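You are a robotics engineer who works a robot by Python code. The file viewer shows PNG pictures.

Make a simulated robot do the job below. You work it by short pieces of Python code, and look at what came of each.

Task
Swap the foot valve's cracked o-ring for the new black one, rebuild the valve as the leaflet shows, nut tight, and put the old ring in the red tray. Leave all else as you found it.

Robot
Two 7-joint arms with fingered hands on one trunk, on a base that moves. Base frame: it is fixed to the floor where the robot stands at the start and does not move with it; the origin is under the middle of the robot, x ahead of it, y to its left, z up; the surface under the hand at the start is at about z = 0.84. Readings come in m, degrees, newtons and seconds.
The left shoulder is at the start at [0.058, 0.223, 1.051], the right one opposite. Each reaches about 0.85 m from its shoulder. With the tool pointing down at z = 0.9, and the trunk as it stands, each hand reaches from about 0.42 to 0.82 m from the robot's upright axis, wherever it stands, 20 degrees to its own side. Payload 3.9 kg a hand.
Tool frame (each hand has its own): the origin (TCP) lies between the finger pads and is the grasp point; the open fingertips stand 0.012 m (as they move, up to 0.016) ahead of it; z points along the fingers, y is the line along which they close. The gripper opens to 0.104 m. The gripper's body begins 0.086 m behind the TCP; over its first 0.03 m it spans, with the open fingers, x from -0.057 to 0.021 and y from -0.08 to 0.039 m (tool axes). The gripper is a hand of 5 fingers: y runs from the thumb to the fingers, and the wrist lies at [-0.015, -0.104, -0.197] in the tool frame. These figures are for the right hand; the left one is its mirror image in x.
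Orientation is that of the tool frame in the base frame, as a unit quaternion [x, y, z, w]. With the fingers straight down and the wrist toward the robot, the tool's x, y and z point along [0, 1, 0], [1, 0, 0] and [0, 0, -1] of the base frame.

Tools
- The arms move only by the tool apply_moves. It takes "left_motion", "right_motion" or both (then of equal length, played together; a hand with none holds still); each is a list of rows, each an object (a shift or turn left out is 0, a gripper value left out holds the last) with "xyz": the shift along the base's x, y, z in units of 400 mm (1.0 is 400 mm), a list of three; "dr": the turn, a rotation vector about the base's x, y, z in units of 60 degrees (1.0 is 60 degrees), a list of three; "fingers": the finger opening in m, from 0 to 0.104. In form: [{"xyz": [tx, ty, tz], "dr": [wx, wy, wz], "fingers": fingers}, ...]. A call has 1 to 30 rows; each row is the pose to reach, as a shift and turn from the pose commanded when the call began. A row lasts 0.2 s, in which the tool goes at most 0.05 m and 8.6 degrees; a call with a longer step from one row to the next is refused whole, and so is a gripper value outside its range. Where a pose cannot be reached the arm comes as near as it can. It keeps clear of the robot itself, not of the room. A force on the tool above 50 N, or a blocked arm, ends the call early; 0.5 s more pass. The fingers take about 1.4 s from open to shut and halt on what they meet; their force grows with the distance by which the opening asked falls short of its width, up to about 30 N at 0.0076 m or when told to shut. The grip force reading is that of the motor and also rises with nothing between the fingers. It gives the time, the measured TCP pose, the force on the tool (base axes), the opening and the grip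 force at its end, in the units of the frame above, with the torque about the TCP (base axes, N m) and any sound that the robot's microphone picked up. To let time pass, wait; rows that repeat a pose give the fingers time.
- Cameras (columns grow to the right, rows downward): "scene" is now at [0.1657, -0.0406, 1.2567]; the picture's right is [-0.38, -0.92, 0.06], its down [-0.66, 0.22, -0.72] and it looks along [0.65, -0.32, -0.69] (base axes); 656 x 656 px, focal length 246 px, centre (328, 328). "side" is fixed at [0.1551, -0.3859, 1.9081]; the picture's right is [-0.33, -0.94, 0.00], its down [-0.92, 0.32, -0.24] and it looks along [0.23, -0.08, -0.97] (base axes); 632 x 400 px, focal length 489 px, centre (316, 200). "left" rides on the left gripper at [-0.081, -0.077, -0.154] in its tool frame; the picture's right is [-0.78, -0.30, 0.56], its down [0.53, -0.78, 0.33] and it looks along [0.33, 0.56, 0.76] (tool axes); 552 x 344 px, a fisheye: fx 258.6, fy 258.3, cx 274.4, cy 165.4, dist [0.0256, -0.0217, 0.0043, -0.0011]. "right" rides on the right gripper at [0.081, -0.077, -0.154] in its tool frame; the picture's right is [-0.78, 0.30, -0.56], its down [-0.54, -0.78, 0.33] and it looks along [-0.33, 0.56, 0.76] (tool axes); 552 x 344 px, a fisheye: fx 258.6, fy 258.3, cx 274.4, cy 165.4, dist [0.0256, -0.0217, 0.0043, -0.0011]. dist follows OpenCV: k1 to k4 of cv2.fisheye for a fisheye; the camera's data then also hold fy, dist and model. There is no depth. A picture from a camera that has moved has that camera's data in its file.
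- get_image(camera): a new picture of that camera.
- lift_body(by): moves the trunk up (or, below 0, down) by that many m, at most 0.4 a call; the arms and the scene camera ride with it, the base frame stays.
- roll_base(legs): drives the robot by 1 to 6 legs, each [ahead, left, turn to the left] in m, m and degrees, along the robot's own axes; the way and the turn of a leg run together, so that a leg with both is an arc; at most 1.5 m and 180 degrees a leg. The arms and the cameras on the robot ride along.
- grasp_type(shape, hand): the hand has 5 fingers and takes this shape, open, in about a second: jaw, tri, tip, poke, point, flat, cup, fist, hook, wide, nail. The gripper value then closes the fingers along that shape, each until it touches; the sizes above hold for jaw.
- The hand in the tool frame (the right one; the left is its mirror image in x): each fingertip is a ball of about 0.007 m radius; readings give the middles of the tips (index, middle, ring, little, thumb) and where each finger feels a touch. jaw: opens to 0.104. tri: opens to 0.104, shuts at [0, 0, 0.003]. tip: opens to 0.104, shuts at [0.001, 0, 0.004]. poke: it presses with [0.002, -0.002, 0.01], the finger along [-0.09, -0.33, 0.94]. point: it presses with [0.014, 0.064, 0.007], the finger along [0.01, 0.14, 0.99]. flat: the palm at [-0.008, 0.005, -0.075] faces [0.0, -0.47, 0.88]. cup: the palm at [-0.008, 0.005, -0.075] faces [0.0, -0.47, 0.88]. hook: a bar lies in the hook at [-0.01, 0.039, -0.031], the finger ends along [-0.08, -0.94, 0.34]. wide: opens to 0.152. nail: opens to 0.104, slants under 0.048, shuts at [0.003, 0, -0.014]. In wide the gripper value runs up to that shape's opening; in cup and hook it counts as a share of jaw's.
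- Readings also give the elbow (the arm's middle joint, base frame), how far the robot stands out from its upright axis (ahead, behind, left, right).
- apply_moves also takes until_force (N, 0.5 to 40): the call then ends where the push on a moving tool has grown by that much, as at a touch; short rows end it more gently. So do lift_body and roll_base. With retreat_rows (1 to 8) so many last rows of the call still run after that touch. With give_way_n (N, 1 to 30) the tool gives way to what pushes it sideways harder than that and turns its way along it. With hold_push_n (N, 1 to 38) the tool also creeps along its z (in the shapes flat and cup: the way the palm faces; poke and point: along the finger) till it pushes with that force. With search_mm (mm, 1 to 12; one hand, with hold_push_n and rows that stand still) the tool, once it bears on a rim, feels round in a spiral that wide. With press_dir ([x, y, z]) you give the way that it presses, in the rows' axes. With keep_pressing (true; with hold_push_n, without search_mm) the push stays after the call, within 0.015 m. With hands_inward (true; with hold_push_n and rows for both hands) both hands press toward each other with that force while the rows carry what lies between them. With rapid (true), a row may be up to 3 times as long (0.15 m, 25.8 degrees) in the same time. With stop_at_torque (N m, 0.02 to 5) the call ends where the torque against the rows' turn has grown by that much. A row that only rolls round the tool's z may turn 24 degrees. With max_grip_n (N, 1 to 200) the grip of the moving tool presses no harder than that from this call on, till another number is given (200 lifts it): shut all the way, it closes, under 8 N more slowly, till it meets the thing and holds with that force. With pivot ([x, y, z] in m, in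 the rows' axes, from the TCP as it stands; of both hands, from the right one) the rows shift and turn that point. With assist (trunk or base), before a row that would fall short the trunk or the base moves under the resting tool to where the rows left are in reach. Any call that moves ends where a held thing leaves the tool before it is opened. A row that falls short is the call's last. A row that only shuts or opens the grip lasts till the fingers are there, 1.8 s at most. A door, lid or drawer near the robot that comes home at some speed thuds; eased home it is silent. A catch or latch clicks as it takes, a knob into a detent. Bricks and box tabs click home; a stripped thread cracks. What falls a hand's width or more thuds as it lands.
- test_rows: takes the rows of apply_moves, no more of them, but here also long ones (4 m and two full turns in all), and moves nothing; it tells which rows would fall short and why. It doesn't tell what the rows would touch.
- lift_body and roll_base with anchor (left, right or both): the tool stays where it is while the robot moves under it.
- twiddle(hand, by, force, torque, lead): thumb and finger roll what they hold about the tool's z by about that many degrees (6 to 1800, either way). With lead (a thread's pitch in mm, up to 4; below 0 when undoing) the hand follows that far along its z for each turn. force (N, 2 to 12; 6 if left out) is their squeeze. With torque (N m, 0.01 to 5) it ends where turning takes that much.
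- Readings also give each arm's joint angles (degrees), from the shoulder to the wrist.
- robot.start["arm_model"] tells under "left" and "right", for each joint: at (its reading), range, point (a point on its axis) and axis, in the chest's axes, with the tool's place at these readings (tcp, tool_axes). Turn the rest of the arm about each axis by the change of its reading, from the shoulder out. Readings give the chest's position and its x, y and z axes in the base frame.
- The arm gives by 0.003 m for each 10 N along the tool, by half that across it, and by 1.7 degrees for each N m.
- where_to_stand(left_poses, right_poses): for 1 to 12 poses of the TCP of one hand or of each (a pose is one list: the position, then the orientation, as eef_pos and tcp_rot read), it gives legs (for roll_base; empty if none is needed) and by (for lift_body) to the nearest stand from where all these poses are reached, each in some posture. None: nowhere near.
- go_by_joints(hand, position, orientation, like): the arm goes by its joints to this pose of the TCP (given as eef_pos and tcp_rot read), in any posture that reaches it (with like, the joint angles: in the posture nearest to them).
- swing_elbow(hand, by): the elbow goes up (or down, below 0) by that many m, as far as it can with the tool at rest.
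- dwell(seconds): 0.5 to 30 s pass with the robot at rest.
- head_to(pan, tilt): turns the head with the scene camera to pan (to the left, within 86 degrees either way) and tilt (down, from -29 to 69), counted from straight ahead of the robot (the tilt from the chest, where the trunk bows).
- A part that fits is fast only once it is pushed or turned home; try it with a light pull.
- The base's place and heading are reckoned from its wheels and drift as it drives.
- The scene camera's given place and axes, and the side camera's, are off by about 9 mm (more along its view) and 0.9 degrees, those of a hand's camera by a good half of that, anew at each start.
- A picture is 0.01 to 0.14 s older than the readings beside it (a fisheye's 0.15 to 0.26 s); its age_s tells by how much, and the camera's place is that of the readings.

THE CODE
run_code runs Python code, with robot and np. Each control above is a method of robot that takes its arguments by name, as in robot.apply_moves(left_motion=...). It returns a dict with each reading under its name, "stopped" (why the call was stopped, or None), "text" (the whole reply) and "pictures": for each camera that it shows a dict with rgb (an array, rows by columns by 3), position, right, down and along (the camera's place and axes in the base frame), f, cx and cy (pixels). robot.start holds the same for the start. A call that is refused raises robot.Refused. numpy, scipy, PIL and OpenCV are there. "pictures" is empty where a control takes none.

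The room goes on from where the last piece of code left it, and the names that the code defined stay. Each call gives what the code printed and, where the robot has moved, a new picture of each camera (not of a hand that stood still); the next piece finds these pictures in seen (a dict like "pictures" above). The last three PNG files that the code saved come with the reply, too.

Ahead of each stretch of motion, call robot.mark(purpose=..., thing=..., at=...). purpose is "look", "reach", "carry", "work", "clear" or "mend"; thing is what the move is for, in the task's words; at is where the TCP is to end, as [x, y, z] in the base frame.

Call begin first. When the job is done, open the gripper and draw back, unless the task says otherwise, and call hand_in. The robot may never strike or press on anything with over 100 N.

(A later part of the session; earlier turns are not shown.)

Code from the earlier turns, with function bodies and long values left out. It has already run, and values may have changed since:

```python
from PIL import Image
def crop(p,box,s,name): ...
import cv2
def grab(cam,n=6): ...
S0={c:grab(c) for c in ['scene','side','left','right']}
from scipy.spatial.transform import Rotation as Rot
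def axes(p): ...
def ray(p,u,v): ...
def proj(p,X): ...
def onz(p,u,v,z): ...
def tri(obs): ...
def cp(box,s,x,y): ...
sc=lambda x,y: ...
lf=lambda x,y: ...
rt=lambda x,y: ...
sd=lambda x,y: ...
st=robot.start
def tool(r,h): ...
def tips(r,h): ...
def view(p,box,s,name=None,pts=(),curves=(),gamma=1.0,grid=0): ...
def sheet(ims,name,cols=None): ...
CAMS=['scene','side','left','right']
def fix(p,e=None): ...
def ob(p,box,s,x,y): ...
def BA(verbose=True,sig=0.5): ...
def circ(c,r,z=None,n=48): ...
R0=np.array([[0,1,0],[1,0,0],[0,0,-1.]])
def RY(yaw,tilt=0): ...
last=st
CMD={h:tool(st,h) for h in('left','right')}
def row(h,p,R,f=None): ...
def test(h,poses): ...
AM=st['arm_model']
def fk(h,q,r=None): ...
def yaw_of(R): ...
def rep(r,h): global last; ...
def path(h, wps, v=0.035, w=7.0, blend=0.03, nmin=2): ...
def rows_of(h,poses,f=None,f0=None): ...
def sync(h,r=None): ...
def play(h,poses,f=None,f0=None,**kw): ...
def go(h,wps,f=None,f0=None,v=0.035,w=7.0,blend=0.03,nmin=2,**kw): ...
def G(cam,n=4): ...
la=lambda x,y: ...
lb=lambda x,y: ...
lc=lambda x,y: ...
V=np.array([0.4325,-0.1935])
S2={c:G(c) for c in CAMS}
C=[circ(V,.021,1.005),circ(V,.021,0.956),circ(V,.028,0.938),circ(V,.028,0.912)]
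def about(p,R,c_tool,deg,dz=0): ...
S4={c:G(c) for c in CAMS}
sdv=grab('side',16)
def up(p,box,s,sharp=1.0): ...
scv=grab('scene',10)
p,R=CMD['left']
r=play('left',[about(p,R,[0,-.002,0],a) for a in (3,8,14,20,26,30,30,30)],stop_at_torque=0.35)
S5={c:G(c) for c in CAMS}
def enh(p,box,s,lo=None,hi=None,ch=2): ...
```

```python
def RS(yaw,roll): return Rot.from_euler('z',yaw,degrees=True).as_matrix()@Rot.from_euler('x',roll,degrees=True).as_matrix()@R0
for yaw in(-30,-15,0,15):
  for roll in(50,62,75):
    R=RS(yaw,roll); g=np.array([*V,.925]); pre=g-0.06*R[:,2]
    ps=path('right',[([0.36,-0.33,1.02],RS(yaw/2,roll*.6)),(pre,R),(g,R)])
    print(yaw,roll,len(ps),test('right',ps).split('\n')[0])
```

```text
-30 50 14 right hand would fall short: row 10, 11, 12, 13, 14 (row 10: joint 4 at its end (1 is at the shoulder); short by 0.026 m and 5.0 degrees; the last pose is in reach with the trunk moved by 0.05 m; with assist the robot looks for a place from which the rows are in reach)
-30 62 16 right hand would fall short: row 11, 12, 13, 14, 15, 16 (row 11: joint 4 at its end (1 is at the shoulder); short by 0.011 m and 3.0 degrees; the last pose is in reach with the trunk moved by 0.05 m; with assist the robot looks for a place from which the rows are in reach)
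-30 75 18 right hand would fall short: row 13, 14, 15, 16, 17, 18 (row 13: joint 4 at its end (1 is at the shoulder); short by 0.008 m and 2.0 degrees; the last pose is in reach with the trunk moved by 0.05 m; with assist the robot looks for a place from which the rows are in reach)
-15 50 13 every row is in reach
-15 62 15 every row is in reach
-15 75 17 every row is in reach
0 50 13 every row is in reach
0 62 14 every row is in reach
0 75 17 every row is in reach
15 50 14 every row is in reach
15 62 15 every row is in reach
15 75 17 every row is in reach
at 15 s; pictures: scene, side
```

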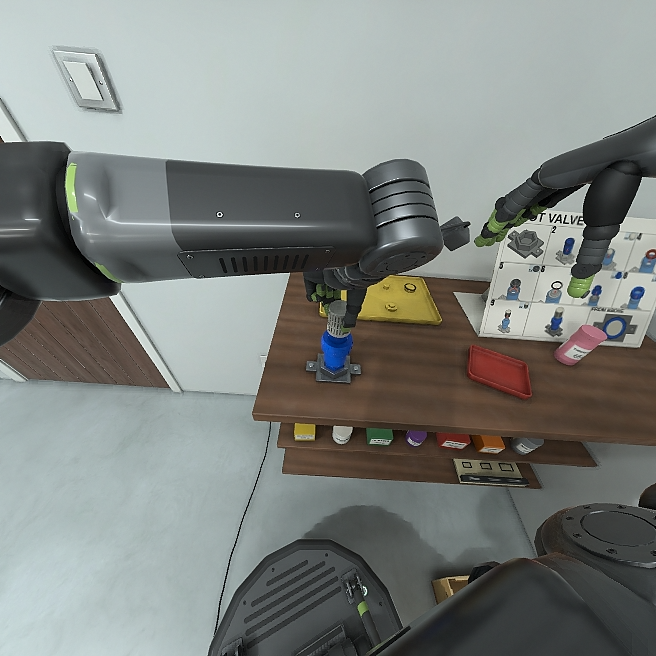

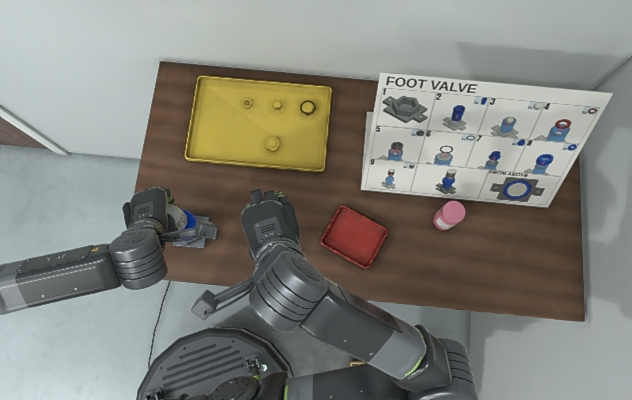

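```python
def bodypts(h,p,R):
    s=1 if h=='right' else -1
    L=[([.081,-.077,-.154],.028),([.04,-.077,-.154],.015),([-.015,-.104,-.197],.055),([-.015,-.07,-.15],.04),([-.015,-.02,-.095],.045),([0,.055,-.03],.015),([0,-.055,-.03],.018)]
    return [(p+R@(np.array(c)*[s,1,1]),rr) for c,rr in L]
def clear(pl,pr):
    return min(np.linalg.norm(a-b)-ra-rb for a,ra in bodypts('left',*pl) for b,rb in bodypts('right',*pr))
RG=RS(10,68); g=np.array([*V,.926]); pre=g-0.055*RG[:,2]
ps=path('right',[([0.375,-0.335,1.0],RS(6,45)),(pre,RG)])
print([round(clear(CMD['left'],q),3) for q in ps], clear(CMD['left'],(g,RG)))
print(test('right',ps+[(g,RG)]).split('\n')[0])
if min(clear(CMD['left'],q) for q in ps)>0.02:
    robot.mark(purpose='reach',thing='nut',at=g.tolist())
    r=rep(robot.grasp_type(shape='tri',hand='right'),'right')
    r=play('right',ps,f=0.09,f0=0.104); print(r['right_joint angles'],r['right_elbow']); rep(r,'left')
```

```text
[np.float64(0.043), np.float64(0.043), np.float64(0.044), np.float64(0.05), np.float64(0.057), np.float64(0.06), np.float64(0.07), np.float64(0.076), np.float64(0.072), np.float64(0.062), np.float64(0.056), np.float64(0.055), np.float64(0.057), np.float64(0.062)] 0.04120041649650555
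every row is in reach
right t 15.7 p [ 0.3043 -0.357   1.1384] yaw 0.0 z [-0.0014  0.0014 -1.    ] F [0.0, 0.7, -0.5] T [-0.02, -0.01, 0.02] w 0.1021 g 0.1 stop None
   ['left_touch: [[-0.0077, 0.0193, 0.0039], [0.0073, 0.0172, 0.0047], -, -, [-0.0027, -0.0218, 0.0024]]']
right t 18.2 p [ 0.3751 -0.3328  1.0055] yaw 6.0 z [-0.0749  0.685  -0.7247] F [0.2, -0.3, 0.2] T [0.0, -0.02, 0.0] w 0.0892 g 0.0 stop stopped in row 10 (right hand): the arm was blocked; the commanded pose is now the measured one
   ['left_touch: [[-0.0077, 0.0204, 0.0042], [0.0072, 0.0179, 0.0036], -, -, [-0.0013, -0.0209, 0.0032]]', "right joints allow a turn about the tool's z of: [190.0, -30.0]", 'the right forearm leant on something, up to 21 N', 'stops so far: 1', 'stopped in row 10 (right hand): the arm was blocked; the commanded pose is now the measured one']
[24.4, 56.5, 34.8, 118.0, -77.7, 97.8, -141.1] [0.1185, -0.5033, 0.8893]
left t 18.2 p [ 0.4345 -0.1912  0.9896] yaw -0.6 z [ 0.0056 -0.0029 -1.    ] F [0.2, -0.5, -2.1] T [-0.02, 0.0, 0.02] w 0.0324 g 14.2 stop stopped in row 10 (right hand): the arm was blocked; the commanded pose is now the measured one
   ['left_touch: [[-0.0077, 0.0204, 0.0042], [0.0072, 0.0179, 0.0036], -, -, [-0.0013, -0.0209, 0.0032]]', "right joints allow a turn about the tool's z of: [190.0, -30.0]", 'the right forearm leant on something, up to 21 N', 'stops so far: 1', 'stopped in row 10 (right hand): the arm was blocked; the commanded pose is now the measured one']
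at 18 s; pictures: scene, right, side
```

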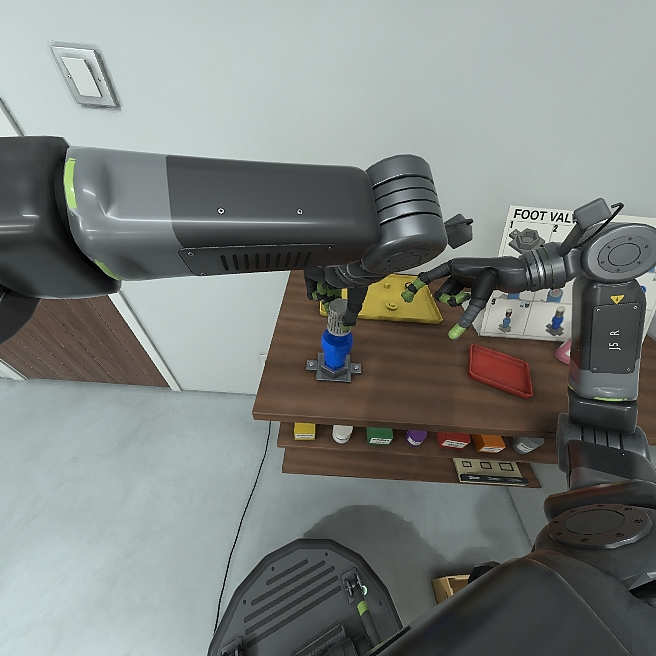

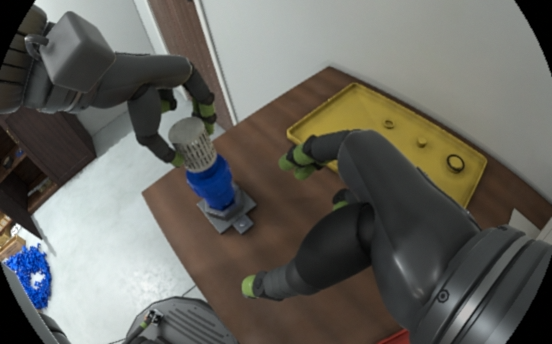

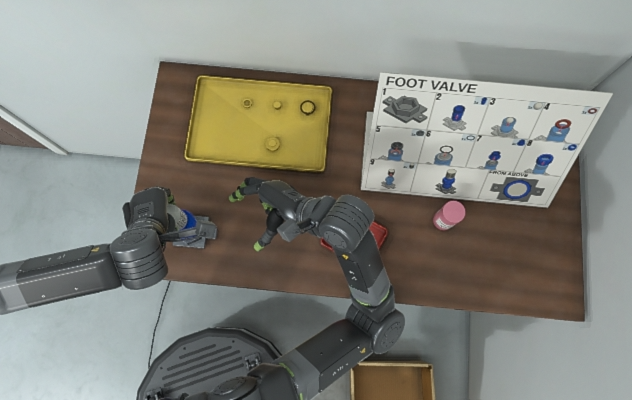

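```python
def ikstep(h,q,p,R,r=None,wq=None,it=30,ez=None):
    q=np.array(q,float); lo,hi=np.array(AM[h]['range']).T
    for _ in range(it):
        def e(q):
            t,Rt,P=fk(h,q,r); o=np.concatenate([p-t,0.3*Rot.from_matrix(R@Rt.T).as_rotvec()])
            return o if ez is None else np.append(o,0.3*(ez-P[3][2]))
        e0=e(q)
        if np.linalg.norm(e0)<1e-4: break
        J=np.array([(e0-e(q+np.eye(7)[i]*.1))/.1 for i in range(7)]).T
        dq=J.T@np.linalg.solve(J@J.T+1e-9*np.eye(len(e0)),e0); dq*=min(1,8/np.abs(dq).max())
        q=np.clip(q+dq,lo,hi)
    return q,np.linalg.norm(e0)
def sim(h,poses,q=None,every=1):
    q=np.array(last[h+'_joint angles']) if q is None else q
    for i,(p,R) in enumerate(poses):
        q,e=ikstep(h,q,np.array(p),R)
        if i%every==0 or i==len(poses)-1: print(i,np.round(q),'elbow',fk(h,q)[2][3].round(3),'err %.4f'%e)
    return q
print('replay'); sim('right',ps,np.array(st['right_joint angles']),3)
p,R=tool(last,'right'); q=np.array(last['right_joint angles'])
print('swing')
for ez in np.arange(0.9,1.26,0.05):
    q,e=ikstep('right',q,p,R,ez=ez); print(round(ez,2),np.round(q),fk('right',q)[2][3].round(3),round(e,4))
    if abs(ez-1.15)<.01: q15=q
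sync('right'); ps2=path('right',[(pre,RG),(g,RG)])
print('on'); sim('right',ps2,q15,2)
print([onz(fix(S0['side']),u,v,.84).round(3) for u,v in[(119,273),(583,320),(161,62),(578,95)]])
```

```text
replay
0 [  40.  104.   24.  120.  -67.   95. -143.] elbow [ 0.03  -0.539  1.134] err 0.0000
3 [  44.   83.   22.  121.  -73.  102. -138.] elbow [ 0.09  -0.55   1.036] err 0.0001
6 [  34.   59.   33.  120.  -80.  107. -138.] elbow [ 0.139 -0.509  0.912] err 0.0000
9 [  29.   44.   31.  116.  -83.  100. -141.] elbow [ 0.148 -0.457  0.839] err 0.0000
12 [  28.   34.   25.  113.  -85.   93. -142.] elbow [ 0.159 -0.412  0.802] err 0.0000
13 [  28.   31.   23.  111.  -86.   91. -143.] elbow [ 0.162 -0.399  0.793] err 0.0000
swing
0.9 [  20.   60.   36.  117.  -76.   94. -143.] [ 0.101 -0.512  0.9  ] 0.0
0.95 [  -0.   70.   45.  117.  -68.   80. -147.] [ 0.054 -0.536  0.95 ] 0.0
1.0 [ -31.   76.   67.  117.  -60.   70. -153.] [ 0.023 -0.546  1.   ] 0.0
1.05 [ -66.   76.  103.  118.  -52.   61. -159.] [-0.001 -0.546  1.04 ] 0.072
1.1 [ -66.   65.  118.  124.  -39.   54. -171.] [-0.066 -0.527  1.029] 0.2385
1.15 [ -66.   56.  119.  124.  -21.   54. -172.] [-0.107 -0.506  1.018] 0.2827
1.2 [ -66.   51.  117.  123.   -8.   59. -172.] [-0.13  -0.49   1.012] 0.3201
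1.25 [ -66.   48.  116.  122.   -1.   65. -172.] [-0.145 -0.478  1.008] 0.3499
on
0 [ -66.   79.   91.  117.  -51.   58. -159.] elbow [ 0.015 -0.549  1.04 ] err 0.0001
2 [ -66.   84.   79.  115.  -41.   46. -167.] elbow [ 0.046 -0.551  1.044] err 0.0001
4 [ -66.   92.   67.  114.  -22.   35. -172.] elbow [ 0.09  -0.55   1.051] err 0.0558
6 [ -66.   96.   66.  118.  -20.   27. -172.] elbow [ 0.107 -0.548  1.055] err 0.0691
[array([ 0.395, -0.021,  0.84 ]), array([-0.029, -0.927,  0.84 ]), array([ 0.858, -0.238,  0.84 ]), array([ 0.444, -1.155,  0.84 ])]
at 18 s; pictures: none, as the robot has not moved
```

```python
def tabclear(h,q,r=None):
    P=fk(h,q,r)[2]; pts=[P[3]+(P[5]-P[3])*t for t in np.linspace(0,1,6)]+[P[3]+(P[1]-P[3])*t for t in (.2,.4)]
    out=[]
    for X in pts:
        d=(X[0]-.395)*.906+(X[1]+.021)*-.424; dz=X[2]-.84
        out.append(dz if d>0 else (np.hypot(d,dz) if dz>0 else -d))
    return min(out)
qn=np.array(last['right_joint angles']); print('contact at',tabclear('right',qn))
pl,Rl=CMD['left']; L60=about(pl,Rl,[0,-.002,0],-59)
for yaw in(-20,-10,0,10,25):
  for roll in(35,45,55,68):
    Rg=RS(yaw,roll); o=[]
    for ez in(0.94,0.98,1.02,1.06):
        q=qn.copy()
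        for (p,R) in path('right',[(g,Rg)]): q,e=ikstep('right',q,p,R,ez=ez,it=8)
        if e<1e-3: o.append((ez,np.round(q).astype(int).tolist(),round(float(tabclear('right',q)),3)))
    print(yaw,roll,'clr %.3f %.3f'%(clear(CMD['left'],(g,Rg)),clear(L60,(g,Rg))),o)
```

```text
contact at 0.06838570309881882
-20 35 clr -0.025 -0.001 [(0.94, [47, 64, -22, 142, -124, 82, -88], 0.1), (0.98, [56, 70, -35, 142, -123, 75, -83], 0.14), (1.02, [75, 76, -55, 142, -123, 68, -79], 0.18)]
-20 45 clr -0.003 0.016 [(0.94, [30, 68, -11, 143, -125, 66, -86], 0.106), (0.98, [36, 76, -20, 143, -126, 59, -80], 0.144), (1.02, [56, 82, -43, 143, -127, 53, -75], 0.183)]
-20 55 clr 0.016 0.035 [(0.94, [11, 70, 1, 143, -128, 50, -83], 0.122), (0.98, [11, 78, -2, 143, -131, 44, -76], 0.154), (1.02, [17, 85, -11, 143, -135, 38, -68], 0.185)]
-20 68 clr 0.034 0.051 [(0.94, [-7, 70, 10, 141, -135, 31, -76], 0.13), (0.98, [-12, 77, 11, 141, -145, 25, -63], 0.145), (1.02, [-25, 85, 20, 141, -159, 22, -45], 0.146)]
-10 35 clr -0.019 0.005 [(0.94, [42, 65, -17, 138, -115, 74, -102], 0.101), (0.98, [51, 72, -29, 138, -114, 67, -98], 0.141), (1.02, [70, 78, -51, 138, -114, 59, -95], 0.181)]
-10 45 clr 0.006 0.015 [(0.94, [27, 69, -6, 138, -113, 60, -102], 0.108), (0.98, [31, 76, -14, 138, -113, 52, -98], 0.146), (1.02, [48, 83, -35, 138, -113, 45, -94], 0.185)]
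-10 55 clr 0.008 0.027 [(0.94, [11, 70, 3, 136, -110, 45, -103], 0.122), (0.98, [10, 78, 0, 136, -110, 38, -99], 0.155), (1.02, [12, 85, -5, 136, -112, 30, -94], 0.184)]
-10 68 clr 0.031 0.044 [(0.94, [-4, 70, 9, 134, -103, 27, -109], 0.123), (0.98, [-8, 78, 10, 134, -104, 19, -104], 0.144), (1.02, [-19, 85, 16, 134, -110, 12, -95], 0.146)]
0 35 clr -0.011 -0.003 [(0.94, [41, 65, -15, 133, -105, 70, -117], 0.101), (0.98, [49, 73, -27, 133, -103, 62, -114], 0.141), (1.02, [68, 79, -49, 133, -102, 54, -112], 0.181)]
0 45 clr 0.000 0.007 [(0.94, [28, 68, -7, 131, -99, 57, -119], 0.107), (0.98, [34, 76, -16, 131, -97, 49, -118], 0.145), (1.02, [52, 83, -38, 131, -95, 41, -117], 0.184)]
0 55 clr 0.005 0.019 [(0.94, [16, 70, -1, 129, -91, 45, -124], 0.117), (0.98, [18, 77, -7, 129, -88, 37, -124], 0.151), (1.02, [30, 84, -22, 129, -84, 29, -125], 0.183)]
0 68 clr 0.034 0.037 [(0.94, [5, 70, 3, 126, -75, 32, -137], 0.118), (0.98, [5, 78, -2, 126, -67, 24, -142], 0.142), (1.02, [12, 85, -13, 126, -53, 17, -154], 0.146)]
10 35 clr -0.002 -0.012 [(0.94, [43, 65, -16, 127, -96, 69, -131], 0.1), (0.98, [51, 72, -29, 127, -92, 60, -131], 0.14), (1.02, [70, 78, -52, 127, -89, 52, -130], 0.181)]
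10 45 clr -0.003 -0.001 [(0.94, [34, 67, -12, 125, -87, 59, -135], 0.104), (0.98, [41, 75, -23, 125, -83, 50, -136], 0.143), (1.02, [62, 81, -48, 125, -78, 43, -138], 0.182)]
10 55 clr 0.009 0.012 [(0.94, [26, 69, -9, 122, -77, 50, -142], 0.109), (0.98, [32, 76, -20, 122, -70, 42, -145], 0.146), (1.02, [54, 83, -46, 122, -63, 35, -150], 0.181)]
10 68 clr 0.041 0.031 [(0.94, [18, 70, -8, 119, -59, 41, -154], 0.111), (0.98, [25, 77, -20, 119, -48, 34, -162], 0.142)]
25 35 clr -0.003 -0.024 [(0.94, [49, 62, -22, 118, -83, 72, -151], 0.1), (0.98, [59, 69, -36, 118, -78, 63, -153], 0.14), (1.02, [77, 75, -58, 118, -72, 55, -155], 0.18)]
25 45 clr 0.001 -0.011 [(0.94, [45, 64, -22, 114, -73, 66, -155], 0.1), (0.98, [55, 71, -37, 114, -67, 58, -159], 0.14), (1.02, [76, 76, -62, 114, -59, 51, -163], 0.18)]
25 55 clr 0.022 0.004 [(0.94, [42, 66, -23, 111, -62, 61, -160], 0.101), (0.98, [53, 72, -39, 111, -54, 54, -166], 0.14)]
25 68 clr 0.051 0.024 [(0.94, [39, 67, -27, 106, -47, 57, -169], 0.102)]
at 18 s; pictures: none, as the robot has not moved
```

```python
robot.mark(purpose='mend',thing='right forearm off the table edge',at=last['right_eef_pos'])
r=rep(robot.swing_elbow(hand='right',by=0.10),'right'); print(r['right_joint angles'],r['right_elbow'])
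sync('right')
def sim(h,poses,q=None,every=1):
    q=np.array(last[h+'_joint angles']) if q is None else q; m=9
    for i,(p,R) in enumerate(poses):
        q,e=ikstep(h,q,np.array(p),R); tc=tabclear(h,q); m=min(m,tc)
        if every and (i%every==0 or i==len(poses)-1): print(i,np.round(q),'elbow',fk(h,q)[2][3].round(3),'err %.4f tab %.3f'%(e,tc))
    return q,m
RG=RS(0,66); pre=g-0.055*RG[:,2]
ps=path('right',[(pre,RG),(g,RG)])
sim('right',ps,every=2); print([round(float(clear(CMD['left'],q)),3) for q in ps])
print(test('right',ps).split('\n')[0])
```

```text
right t 20.1 p [ 0.3752 -0.3327  1.0061] yaw 6.0 z [-0.0749  0.685  -0.7247] F [-0.3, 0.2, -0.1] T [-0.01, 0.01, 0.0] w 0.0891 g 0.2 stop None
   ['left_touch: [[-0.0075, 0.0193, 0.0041], [0.0076, 0.018, 0.0039], -, -, [-0.0013, -0.0215, 0.0036]]', 'the right forearm leant on something, up to 7 N', 'stops so far: 1']
[-21.1, 74.9, 59.4, 118.1, -62.6, 72.4, -150.3] [0.0344, -0.5433, 0.9869]
0 [ -22.   75.   56.  118.  -62.   67. -150.] elbow [ 0.03  -0.544  0.985] err 0.0000 tab 0.182
2 [ -24.   76.   45.  121.  -60.   50. -149.] elbow [ 0.033 -0.545  0.988] err 0.0000 tab 0.176
4 [ -23.   83.   29.  123.  -52.   28. -155.] elbow [ 0.055 -0.55   1.015] err 0.0000 tab 0.171
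6 [ -25.   93.   21.  127.  -38.   13. -167.] elbow [ 0.087 -0.55   1.061] err 0.0000 tab 0.152
[0.065, 0.054, 0.044, 0.039, 0.034, 0.03, 0.029]
every row is in reach
at 20 s; pictures: scene, side
```

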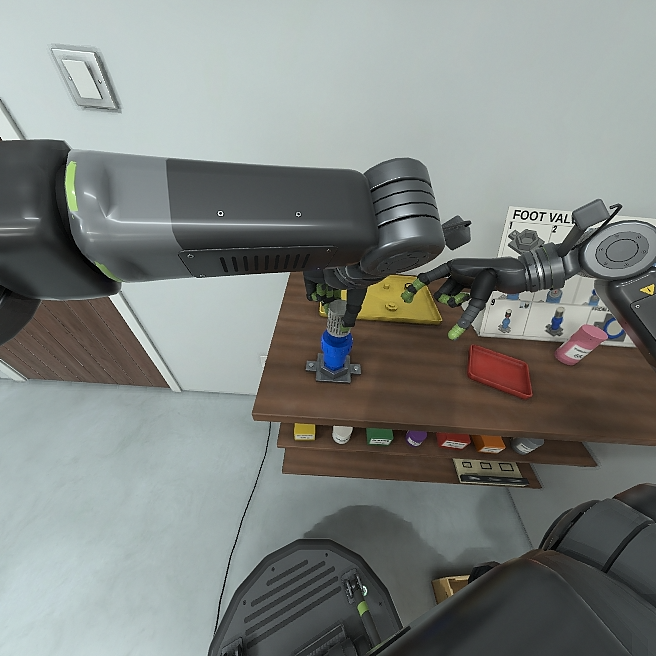

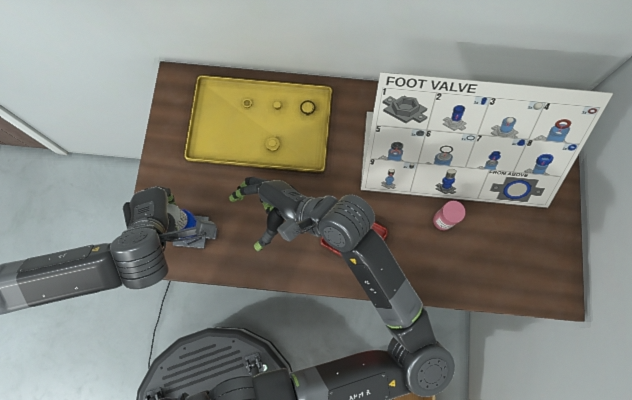

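```python
g=np.array([0.433,-0.1925,.925]); RG=RS(-4,65); pre=g-0.06*RG[:,2]
ps=path('right',[(pre,RG),(g,RG)],v=0.025,blend=0.02)
q,m=sim('right',ps,every=3); cl=min(clear(CMD['left'],q) for q in ps); print(m,cl)
if m>0.11 and cl>0.02:
    robot.mark(purpose='reach',thing='nut',at=g.tolist())
    r=play('right',ps,f=0.08,f0=0.089); print(r['right_joint angles'],r['right_elbow']); rep(r,'left')
```

```text
0 [ -22.   74.   57.  118.  -63.   69. -150.] elbow [ 0.029 -0.544  0.984] err 0.0000 tab 0.181
3 [ -24.   74.   48.  123.  -64.   51. -145.] elbow [ 0.026 -0.543  0.981] err 0.0000 tab 0.174
6 [ -26.   80.   33.  127.  -65.   27. -142.] elbow [ 0.043 -0.548  1.003] err 0.0000 tab 0.169
9 [ -30.   91.   27.  130.  -72.   11. -133.] elbow [ 0.079 -0.551  1.05 ] err 0.0000 tab 0.155
0.15469866450947967 0.02423846204906256
right t 23.0 p [ 0.4316 -0.1927  0.9267] yaw -3.8 z [ 0.0602  0.9041 -0.4231] F [0.0, 0.8, -0.1] T [0.02, 0.0, -0.03] w 0.0812 g 0.1 stop None
   ['left_touch: [[-0.0072, 0.02, 0.0039], [0.0074, 0.0176, 0.004], -, -, [-0.0011, -0.0207, 0.0032]]', "right joints allow a turn about the tool's z of: [0.0, 0.0]", 'stops so far: 1']
[-31.5, 89.9, 30.1, 131.1, -76.6, 12.4, -127.9] [0.0772, -0.5497, 1.0457]
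left t 23.0 p [ 0.4338 -0.192   0.9884] yaw -0.6 z [ 0.0056 -0.0029 -1.    ] F [-0.6, 0.5, -1.6] T [0.01, -0.03, -0.04] w 0.0324 g 14.5 stop None
   ['left_touch: [[-0.0072, 0.02, 0.0039], [0.0074, 0.0176, 0.004], -, -, [-0.0011, -0.0207, 0.0032]]', "right joints allow a turn about the tool's z of: [0.0, 0.0]", 'stops so far: 1']
at 23 s; pictures: scene, right, side
```

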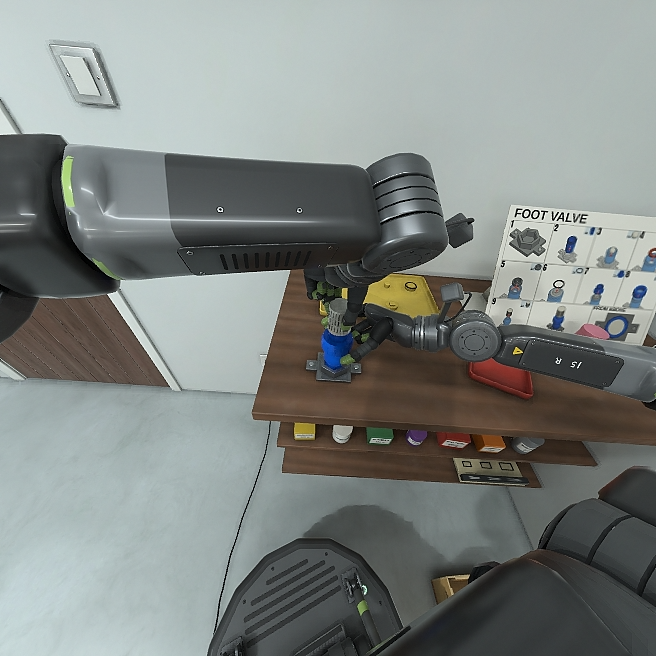

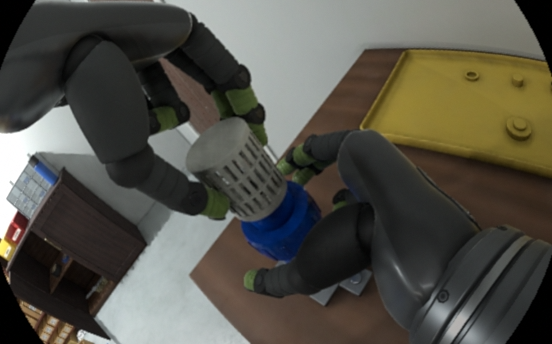

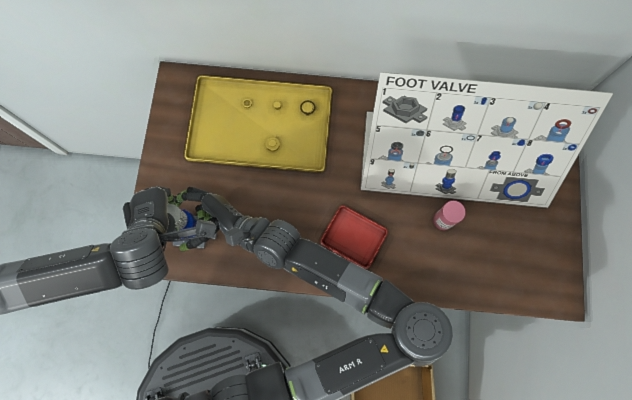

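```python
S6={c:G(c) for c in CAMS}; r6=last
r=play('right',[CMD['right']],f=0.0,max_grip_n=22); rep(r,'left'); print(r['right_fingertips'])
view(fix(S6['right']),(170,100,350,310),5,'a.png',pts=list(tips(r6,'right'))+list(tips(r6,'left')),curves=C)
if sum(t is not None for t in r['right_touch'])>=2:
    robot.mark(purpose='work',thing='strainer',at=[*V.tolist(),1.02])
    p,R=CMD['left']
    r=play('left',[(p+[0,0,z],R) for z in(0.0005,.002,.004,.006,.008,.010,.012)],f=0.0,max_grip_n=22,until_force=15); rep(r,'right')
```

```text
right t 25.2 p [ 0.4314 -0.1923  0.9264] yaw -3.8 z [ 0.0602  0.9041 -0.4231] F [-0.3, 1.4, 1.3] T [0.0, 0.02, 0.01] w 0.0469 g 21.6 stop None
   ['left_mean force: [-0.37, -0.43, -1.69]', 'left_touch: [[-0.0073, 0.0202, 0.0035], [0.0073, 0.018, 0.0035], -, -, [-0.0005, -0.0209, 0.0028]]', 'right_mean force: [0.53, 0.29, 0.12]', 'right_touch: [[0.0084, 0.0285, 0.0019], [-0.0086, 0.0287, 0.0029], -, -, [-0.0007, -0.0267, 0.0022]]', "right joints allow a turn about the tool's z of: [0.0, 0.0]", 'stops so far: 1']
left t 25.2 p [ 0.4338 -0.1921  0.9885] yaw -0.6 z [ 0.0056 -0.0029 -1.    ] F [-0.4, -1.0, -1.3] T [-0.01, 0.01, -0.04] w 0.0321 g 14.0 stop None
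   ['left_mean force: [-0.37, -0.43, -1.69]', 'left_touch: [[-0.0073, 0.0202, 0.0035], [0.0073, 0.018, 0.0035], -, -, [-0.0005, -0.0209, 0.0028]]', 'right_mean force: [0.53, 0.29, 0.12]', 'right_touch: [[0.0084, 0.0285, 0.0019], [-0.0086, 0.0287, 0.0029], -, -, [-0.0007, -0.0267, 0.0022]]', "right joints allow a turn about the tool's z of: [0.0, 0.0]", 'stops so far: 1']
[[0.0092, 0.0327, 0.0036], [-0.0085, 0.0326, 0.0037], [-0.0246, -0.0065, -0.061], [-0.0362, -0.0073, -0.0669], [0.0004, -0.0323, 0.0026]]
left t 26.9 p [ 0.4324 -0.1921  1.0022] yaw -0.6 z [ 0.0056 -0.0029 -1.    ] F [-0.6, -0.3, 0.3] T [-0.03, 0.0, -0.01] w 0.0299 g 21.7 stop None
   ['left_touch: [[-0.0074, 0.0199, 0.0038], [0.0054, 0.0181, 0.0043], -, -, [-0.0015, -0.0211, 0.0036]]', 'right_touch: [[0.0074, 0.0273, 0.0022], [-0.0104, 0.0285, 0.0032], -, -, [0.0002, -0.0274, 0.0016]]', "left joints allow a turn about the tool's z of: [140.0, -10.0]", 'heard: pop', 'stops so far: 1']
right t 26.9 p [ 0.4314 -0.1927  0.9264] yaw -3.8 z [ 0.0602  0.9041 -0.4231] F [0.3, -0.2, -1.4] T [0.01, -0.06, 0.02] w 0.0463 g 22.1 stop None
   ['left_touch: [[-0.0074, 0.0199, 0.0038], [0.0054, 0.0181, 0.0043], -, -, [-0.0015, -0.0211, 0.0036]]', 'right_touch: [[0.0074, 0.0273, 0.0022], [-0.0104, 0.0285, 0.0032], -, -, [0.0002, -0.0274, 0.0016]]', "left joints allow a turn about the tool's z of: [140.0, -10.0]", 'heard: pop', 'stops so far: 1']
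at 27 s; pictures: scene, right, left, side, a.png
```

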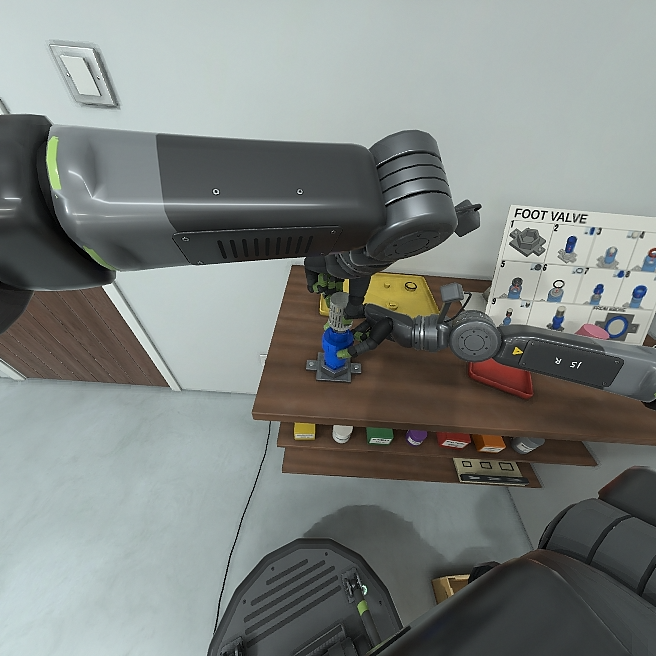

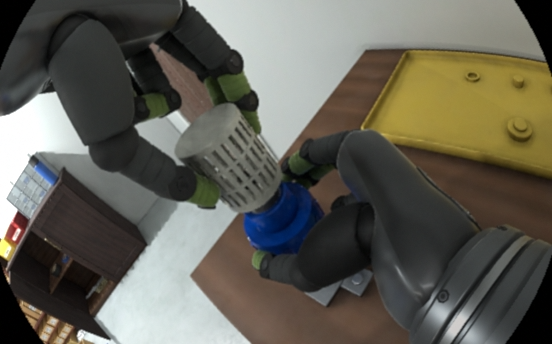

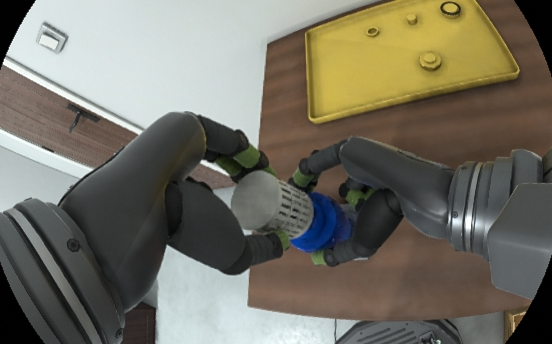

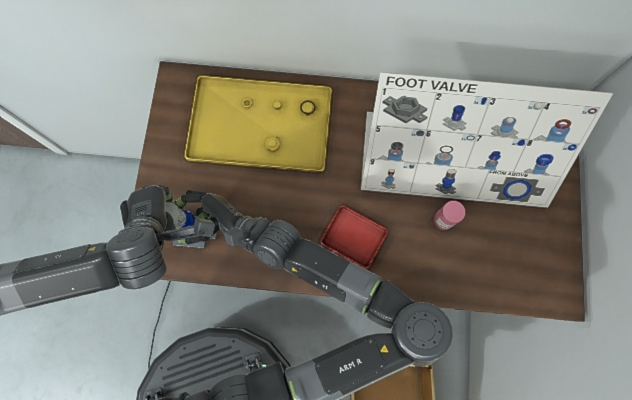

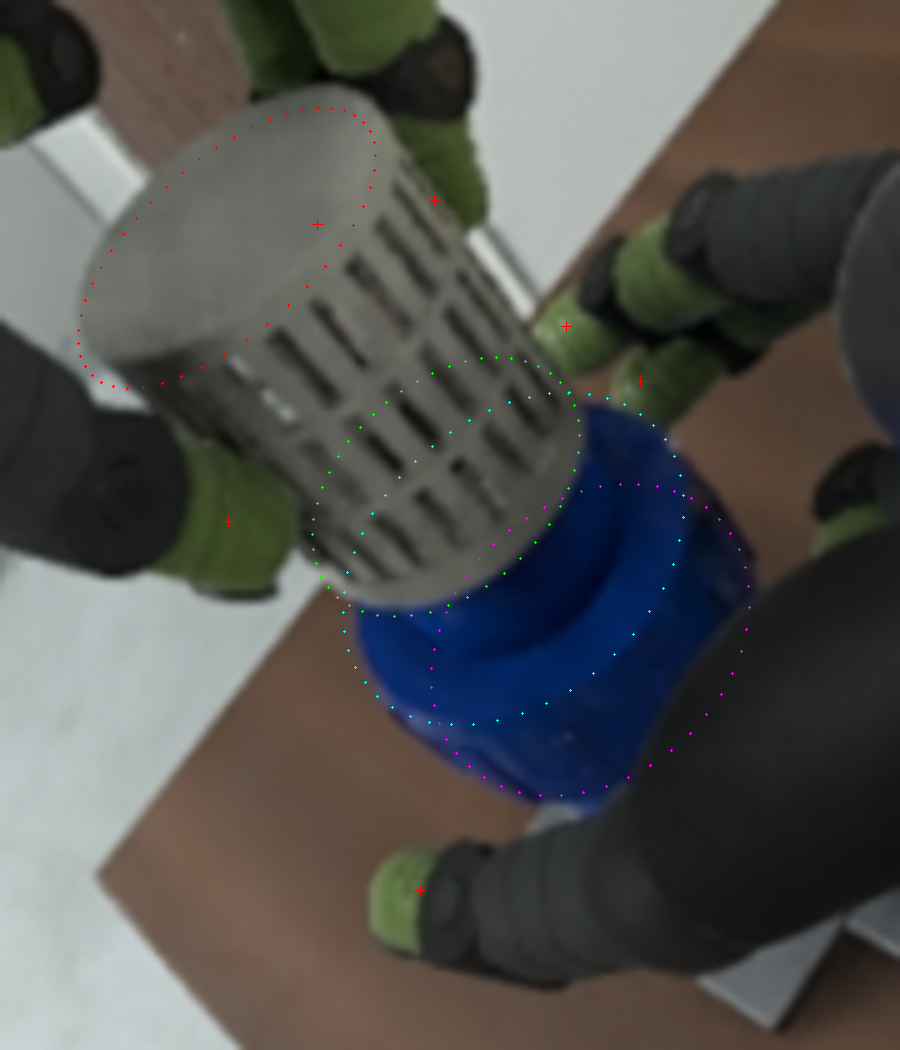

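```python
S7={c:G(c) for c in CAMS}; r7=last
p,R=CMD['left']
robot.mark(purpose='carry',thing='strainer',at=[*V.tolist(),1.025])
r=go('left',[(p+[0,0,.024],R)],v=0.01,max_grip_n=16); rep(r,'right')
S8={c:G(c) for c in CAMS}; r8=last
sheet([view(fix(S7['right']),(150,60,330,280),4.5,gamma=.7),view(fix(S8['right']),(140,40,320,260),4.5,gamma=.7)],'a.png')
sheet([view(fix(S8['scene']),(310,270,380,390),8,gamma=.7),view(fix(S8['left']),(220,150,370,280),7,gamma=.7)],'b.png')
```

```text
left t 28.2 p [ 0.4348 -0.1925  1.0262] yaw -0.6 z [ 0.0056 -0.0029 -1.    ] F [0.0, 0.0, -1.2] T [-0.02, 0.02, -0.02] w 0.0313 g 16.3 stop None
   ['left_touch: [[-0.0072, 0.0189, 0.0041], [0.0068, 0.0171, 0.0034], -, -, [-0.002, -0.0221, 0.0024]]', 'right_touch: [[0.0083, 0.0268, 0.002], [-0.0099, 0.0294, 0.0035], -, -, [-0.0006, -0.0271, 0.0019]]', "left joints allow a turn about the tool's z of: [140.0, -10.0]", 'stops so far: 1']
right t 28.2 p [ 0.4315 -0.1926  0.9264] yaw -3.8 z [ 0.0602  0.9041 -0.4231] F [0.0, 0.2, -1.6] T [-0.01, 0.0, 0.02] w 0.0464 g 21.7 stop None
   ['left_touch: [[-0.0072, 0.0189, 0.0041], [0.0068, 0.0171, 0.0034], -, -, [-0.002, -0.0221, 0.0024]]', 'right_touch: [[0.0083, 0.0268, 0.002], [-0.0099, 0.0294, 0.0035], -, -, [-0.0006, -0.0271, 0.0019]]', "left joints allow a turn about the tool's z of: [140.0, -10.0]", 'stops so far: 1']
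at 28 s; pictures: scene, left, side, a.png
```

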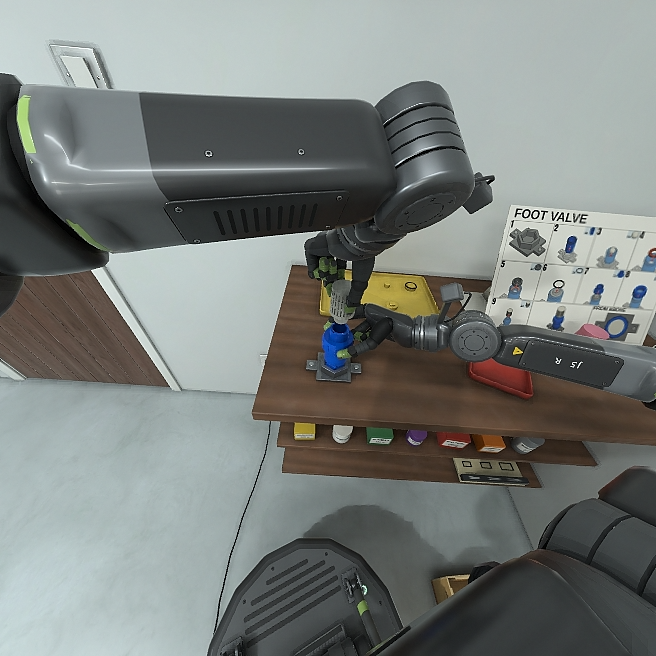

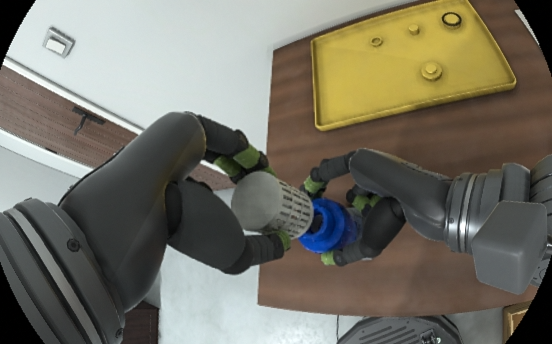

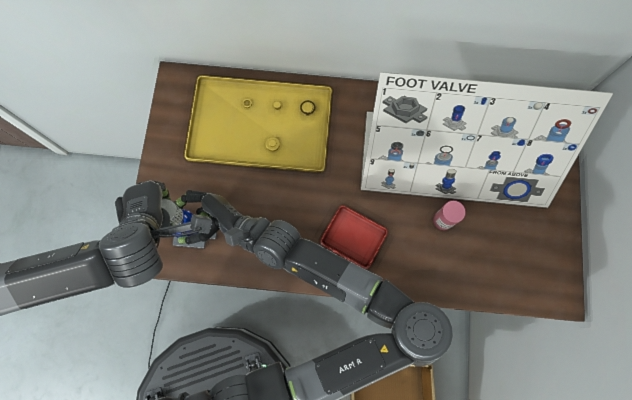

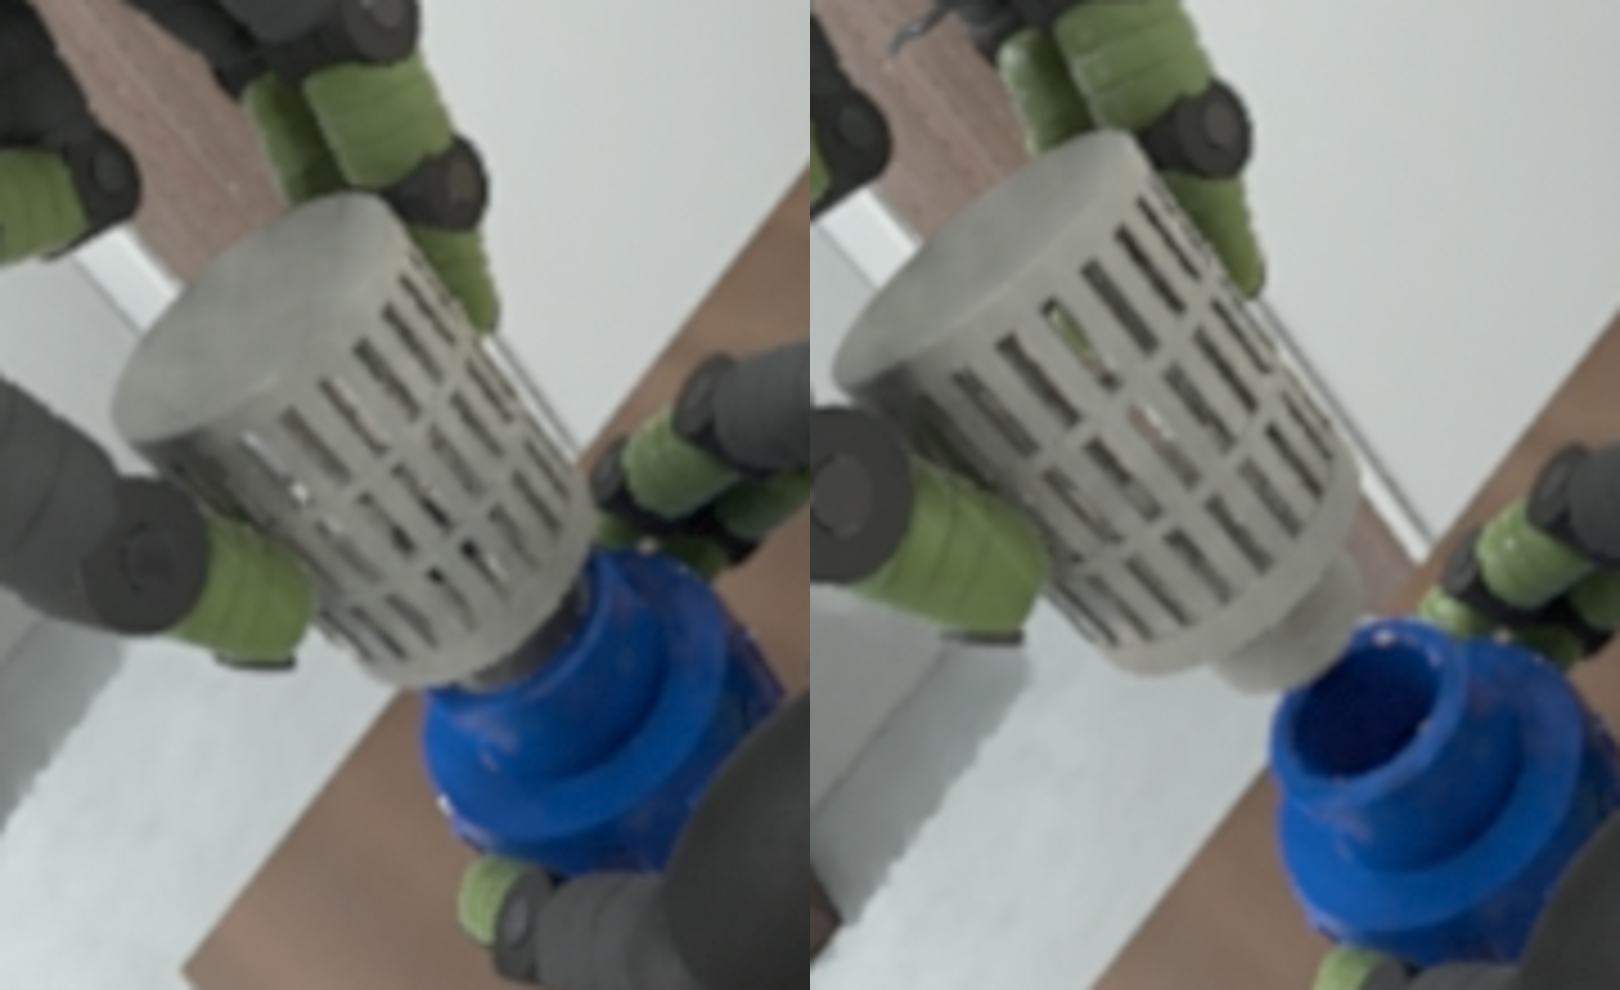

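```python
LP=np.array([0.53,0.0,0.965]); RL=RY(-60)
pl=path('left',[([0.475,-0.10,1.03],RY(-30)),(LP,RL)],blend=0.05)
print(len(pl)); ql,m=sim('left',pl,every=4); print(test('left',pl).split('\n')[0])
gN=np.array([*V,0.928])
for y0 in (-50,-65,-80):
    pr=path('right',[(gN+[0,0,.008],RS(y0*.3,25)),(gN,RY(y0))],blend=0.04)
    print(y0,len(pr)); q,m=sim('right',pr,every=5)
    print('clear',min(clear((LP,RL),x) for x in pr))
    sw=[(gN,RY(y)) for y in np.arange(y0+10,61,10)]
    sim('right',sw,q,every=3)
    print(test('right',(pr[1::2]+[pr[-1]]+sw)).split('\n')[0],len(pr[1::2])+1)
```

```text
11
0 [127. -10. -86.  82.  80. -91.  88.] elbow [0.339 0.146 1.199] err 0.0000 tab 0.375
4 [122.   8. -83.  94.  80. -80.  62.] elbow [0.359 0.25  1.174] err 0.0000 tab 0.364
8 [110.  24. -80.  95.  88. -68.  22.] elbow [0.357 0.34  1.109] err 0.0000 tab 0.315
10 [106.  28. -79.  92.  93. -67.   6.] elbow [0.353 0.358 1.088] err 0.0000 tab 0.297
every row is in reach
-50 16
0 [ -31.   91.   31.  132.  -89.   15. -115.] elbow [ 0.08  -0.551  1.05 ] err 0.0000 tab 0.168
5 [ -24.  104.   37.  138. -114.   42.  -83.] elbow [ 0.121 -0.539  1.115] err 0.0000 tab 0.242
10 [ -24.  134.   44.  136. -104.   67.  -58.] elbow [ 0.202 -0.449  1.24 ] err 0.0000 tab 0.284
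15 [-35. 147.  55. 126. -91.  89. -48.] elbow [ 0.264 -0.389  1.243] err 0.0012 tab 0.285
clear 0.06118320885264612
0 [-34. 144.  55. 129. -96.  85. -56.] elbow [ 0.255 -0.405  1.238] err 0.0000 tab 0.285
3 [ -33.  131.   54.  134. -106.   72.  -86.] elbow [ 0.219 -0.461  1.207] err 0.0000 tab 0.285
6 [ -34.  120.   53.  132. -100.   55. -125.] elbow [ 0.186 -0.501  1.169] err 0.0000 tab 0.285
9 [ -44.  114.   63.  123.  -77.   51. -172.] elbow [ 0.183 -0.516  1.131] err 0.0167 tab 0.270
10 [ -61.  113.   82.  119.  -73.   58. -172.] elbow [ 0.196 -0.518  1.095] err 0.0891 tab 0.247
right hand would fall short: row 6, 7, 8, 9, 10, 11, 12, 13, 14, 15, 20 (row 6: the arm would meet the other arm; short by 0.001 m and 6.0 degrees; another posture of the arm reaches the last pose; with assist the robot looks for a place from which the rows are in reach) 9
-65 18
0 [ -31.   91.   31.  132.  -91.   15. -114.] elbow [ 0.079 -0.551  1.049] err 0.0000 tab 0.167
5 [ -25.  103.   37.  139. -117.   42.  -78.] elbow [ 0.119 -0.54   1.11 ] err 0.0000 tab 0.238
10 [ -25.  133.   45.  137. -105.   68.  -52.] elbow [ 0.201 -0.453  1.235] err 0.0000 tab 0.282
15 [-35. 147.  56. 125. -89.  90. -40.] elbow [ 0.265 -0.388  1.242] err 0.0012 tab 0.288
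17 [-44. 147.  64. 121. -88. 102. -36.] elbow [ 0.292 -0.387  1.21 ] err 0.0037 tab 0.286
clear 0.05682651523798934
0 [-44. 145.  65. 124. -92.  99. -44.] elbow [ 0.285 -0.398  1.208] err 0.0000 tab 0.285
3 [ -43.  134.   65.  132. -104.   87.  -72.] elbow [ 0.252 -0.448  1.189] err 0.0000 tab 0.285
6 [ -43.  121.   65.  134. -107.   70. -106.] elbow [ 0.21  -0.494  1.155] err 0.0000 tab 0.281
9 [ -45.  114.   66.  128.  -92.   55. -150.] elbow [ 0.184 -0.516  1.129] err 0.0000 tab 0.268
11 [ -60.  112.   81.  122.  -77.   58. -172.] elbow [ 0.192 -0.519  1.097] err 0.0495 tab 0.248
right hand would fall short: row 6, 7, 8, 9, 10, 11, 12, 13, 14, 15, 16, 17, 22 (row 6: the arm would meet the other arm; short by 0.001 m and 4.0 degrees; another posture of the arm reaches the last pose; with assist the robot looks for a place from which the rows are in reach) 10
-80 20
0 [ -31.   91.   31.  132.  -92.   15. -112.] elbow [ 0.079 -0.551  1.048] err 0.0000 tab 0.167
5 [ -26.  102.   37.  140. -119.   42.  -74.] elbow [ 0.117 -0.541  1.107] err 0.0000 tab 0.234
10 [ -25.  132.   45.  138. -107.   69.  -48.] elbow [ 0.2   -0.457  1.231] err 0.0000 tab 0.280
15 [-35. 147.  56. 125. -87.  91. -33.] elbow [ 0.266 -0.388  1.242] err 0.0013 tab 0.289
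19 [-53. 147.  73. 115. -84. 113. -24.] elbow [ 0.313 -0.386  1.174] err 0.0085 tab 0.286
clear 0.038961762302847334
0 [-53. 146.  74. 119. -89. 111. -32.] elbow [ 0.31  -0.391  1.175] err 0.0000 tab 0.285
3 [ -52.  137.   75.  129. -102.  101.  -59.] elbow [ 0.282 -0.432  1.167] err 0.0001 tab 0.283
6 [ -52.  125.   75.  134. -109.   84.  -90.] elbow [ 0.24  -0.48   1.143] err 0.0000 tab 0.272
9 [ -53.  115.   76.  132. -103.   66. -128.] elbow [ 0.199 -0.512  1.117] err 0.0000 tab 0.259
12 [ -58.  112.   80.  123.  -81.   57. -172.] elbow [ 0.189 -0.52   1.099] err 0.0089 tab 0.250
13 [ -66.  113.   90.  119.  -75.   61. -172.] elbow [ 0.197 -0.518  1.085] err 0.0819 tab 0.239
right hand would fall short: row 7, 8, 9, 10, 11, 12, 13, 14, 15, 16, 17, 18, 19, 20, 25 (row 7: the arm would meet the other arm; short by 0.002 m and 13.0 degrees; another posture of the arm reaches the last pose; with assist the robot looks for a place from which the rows are in reach) 11
at 28 s; pictures: scene, side
```

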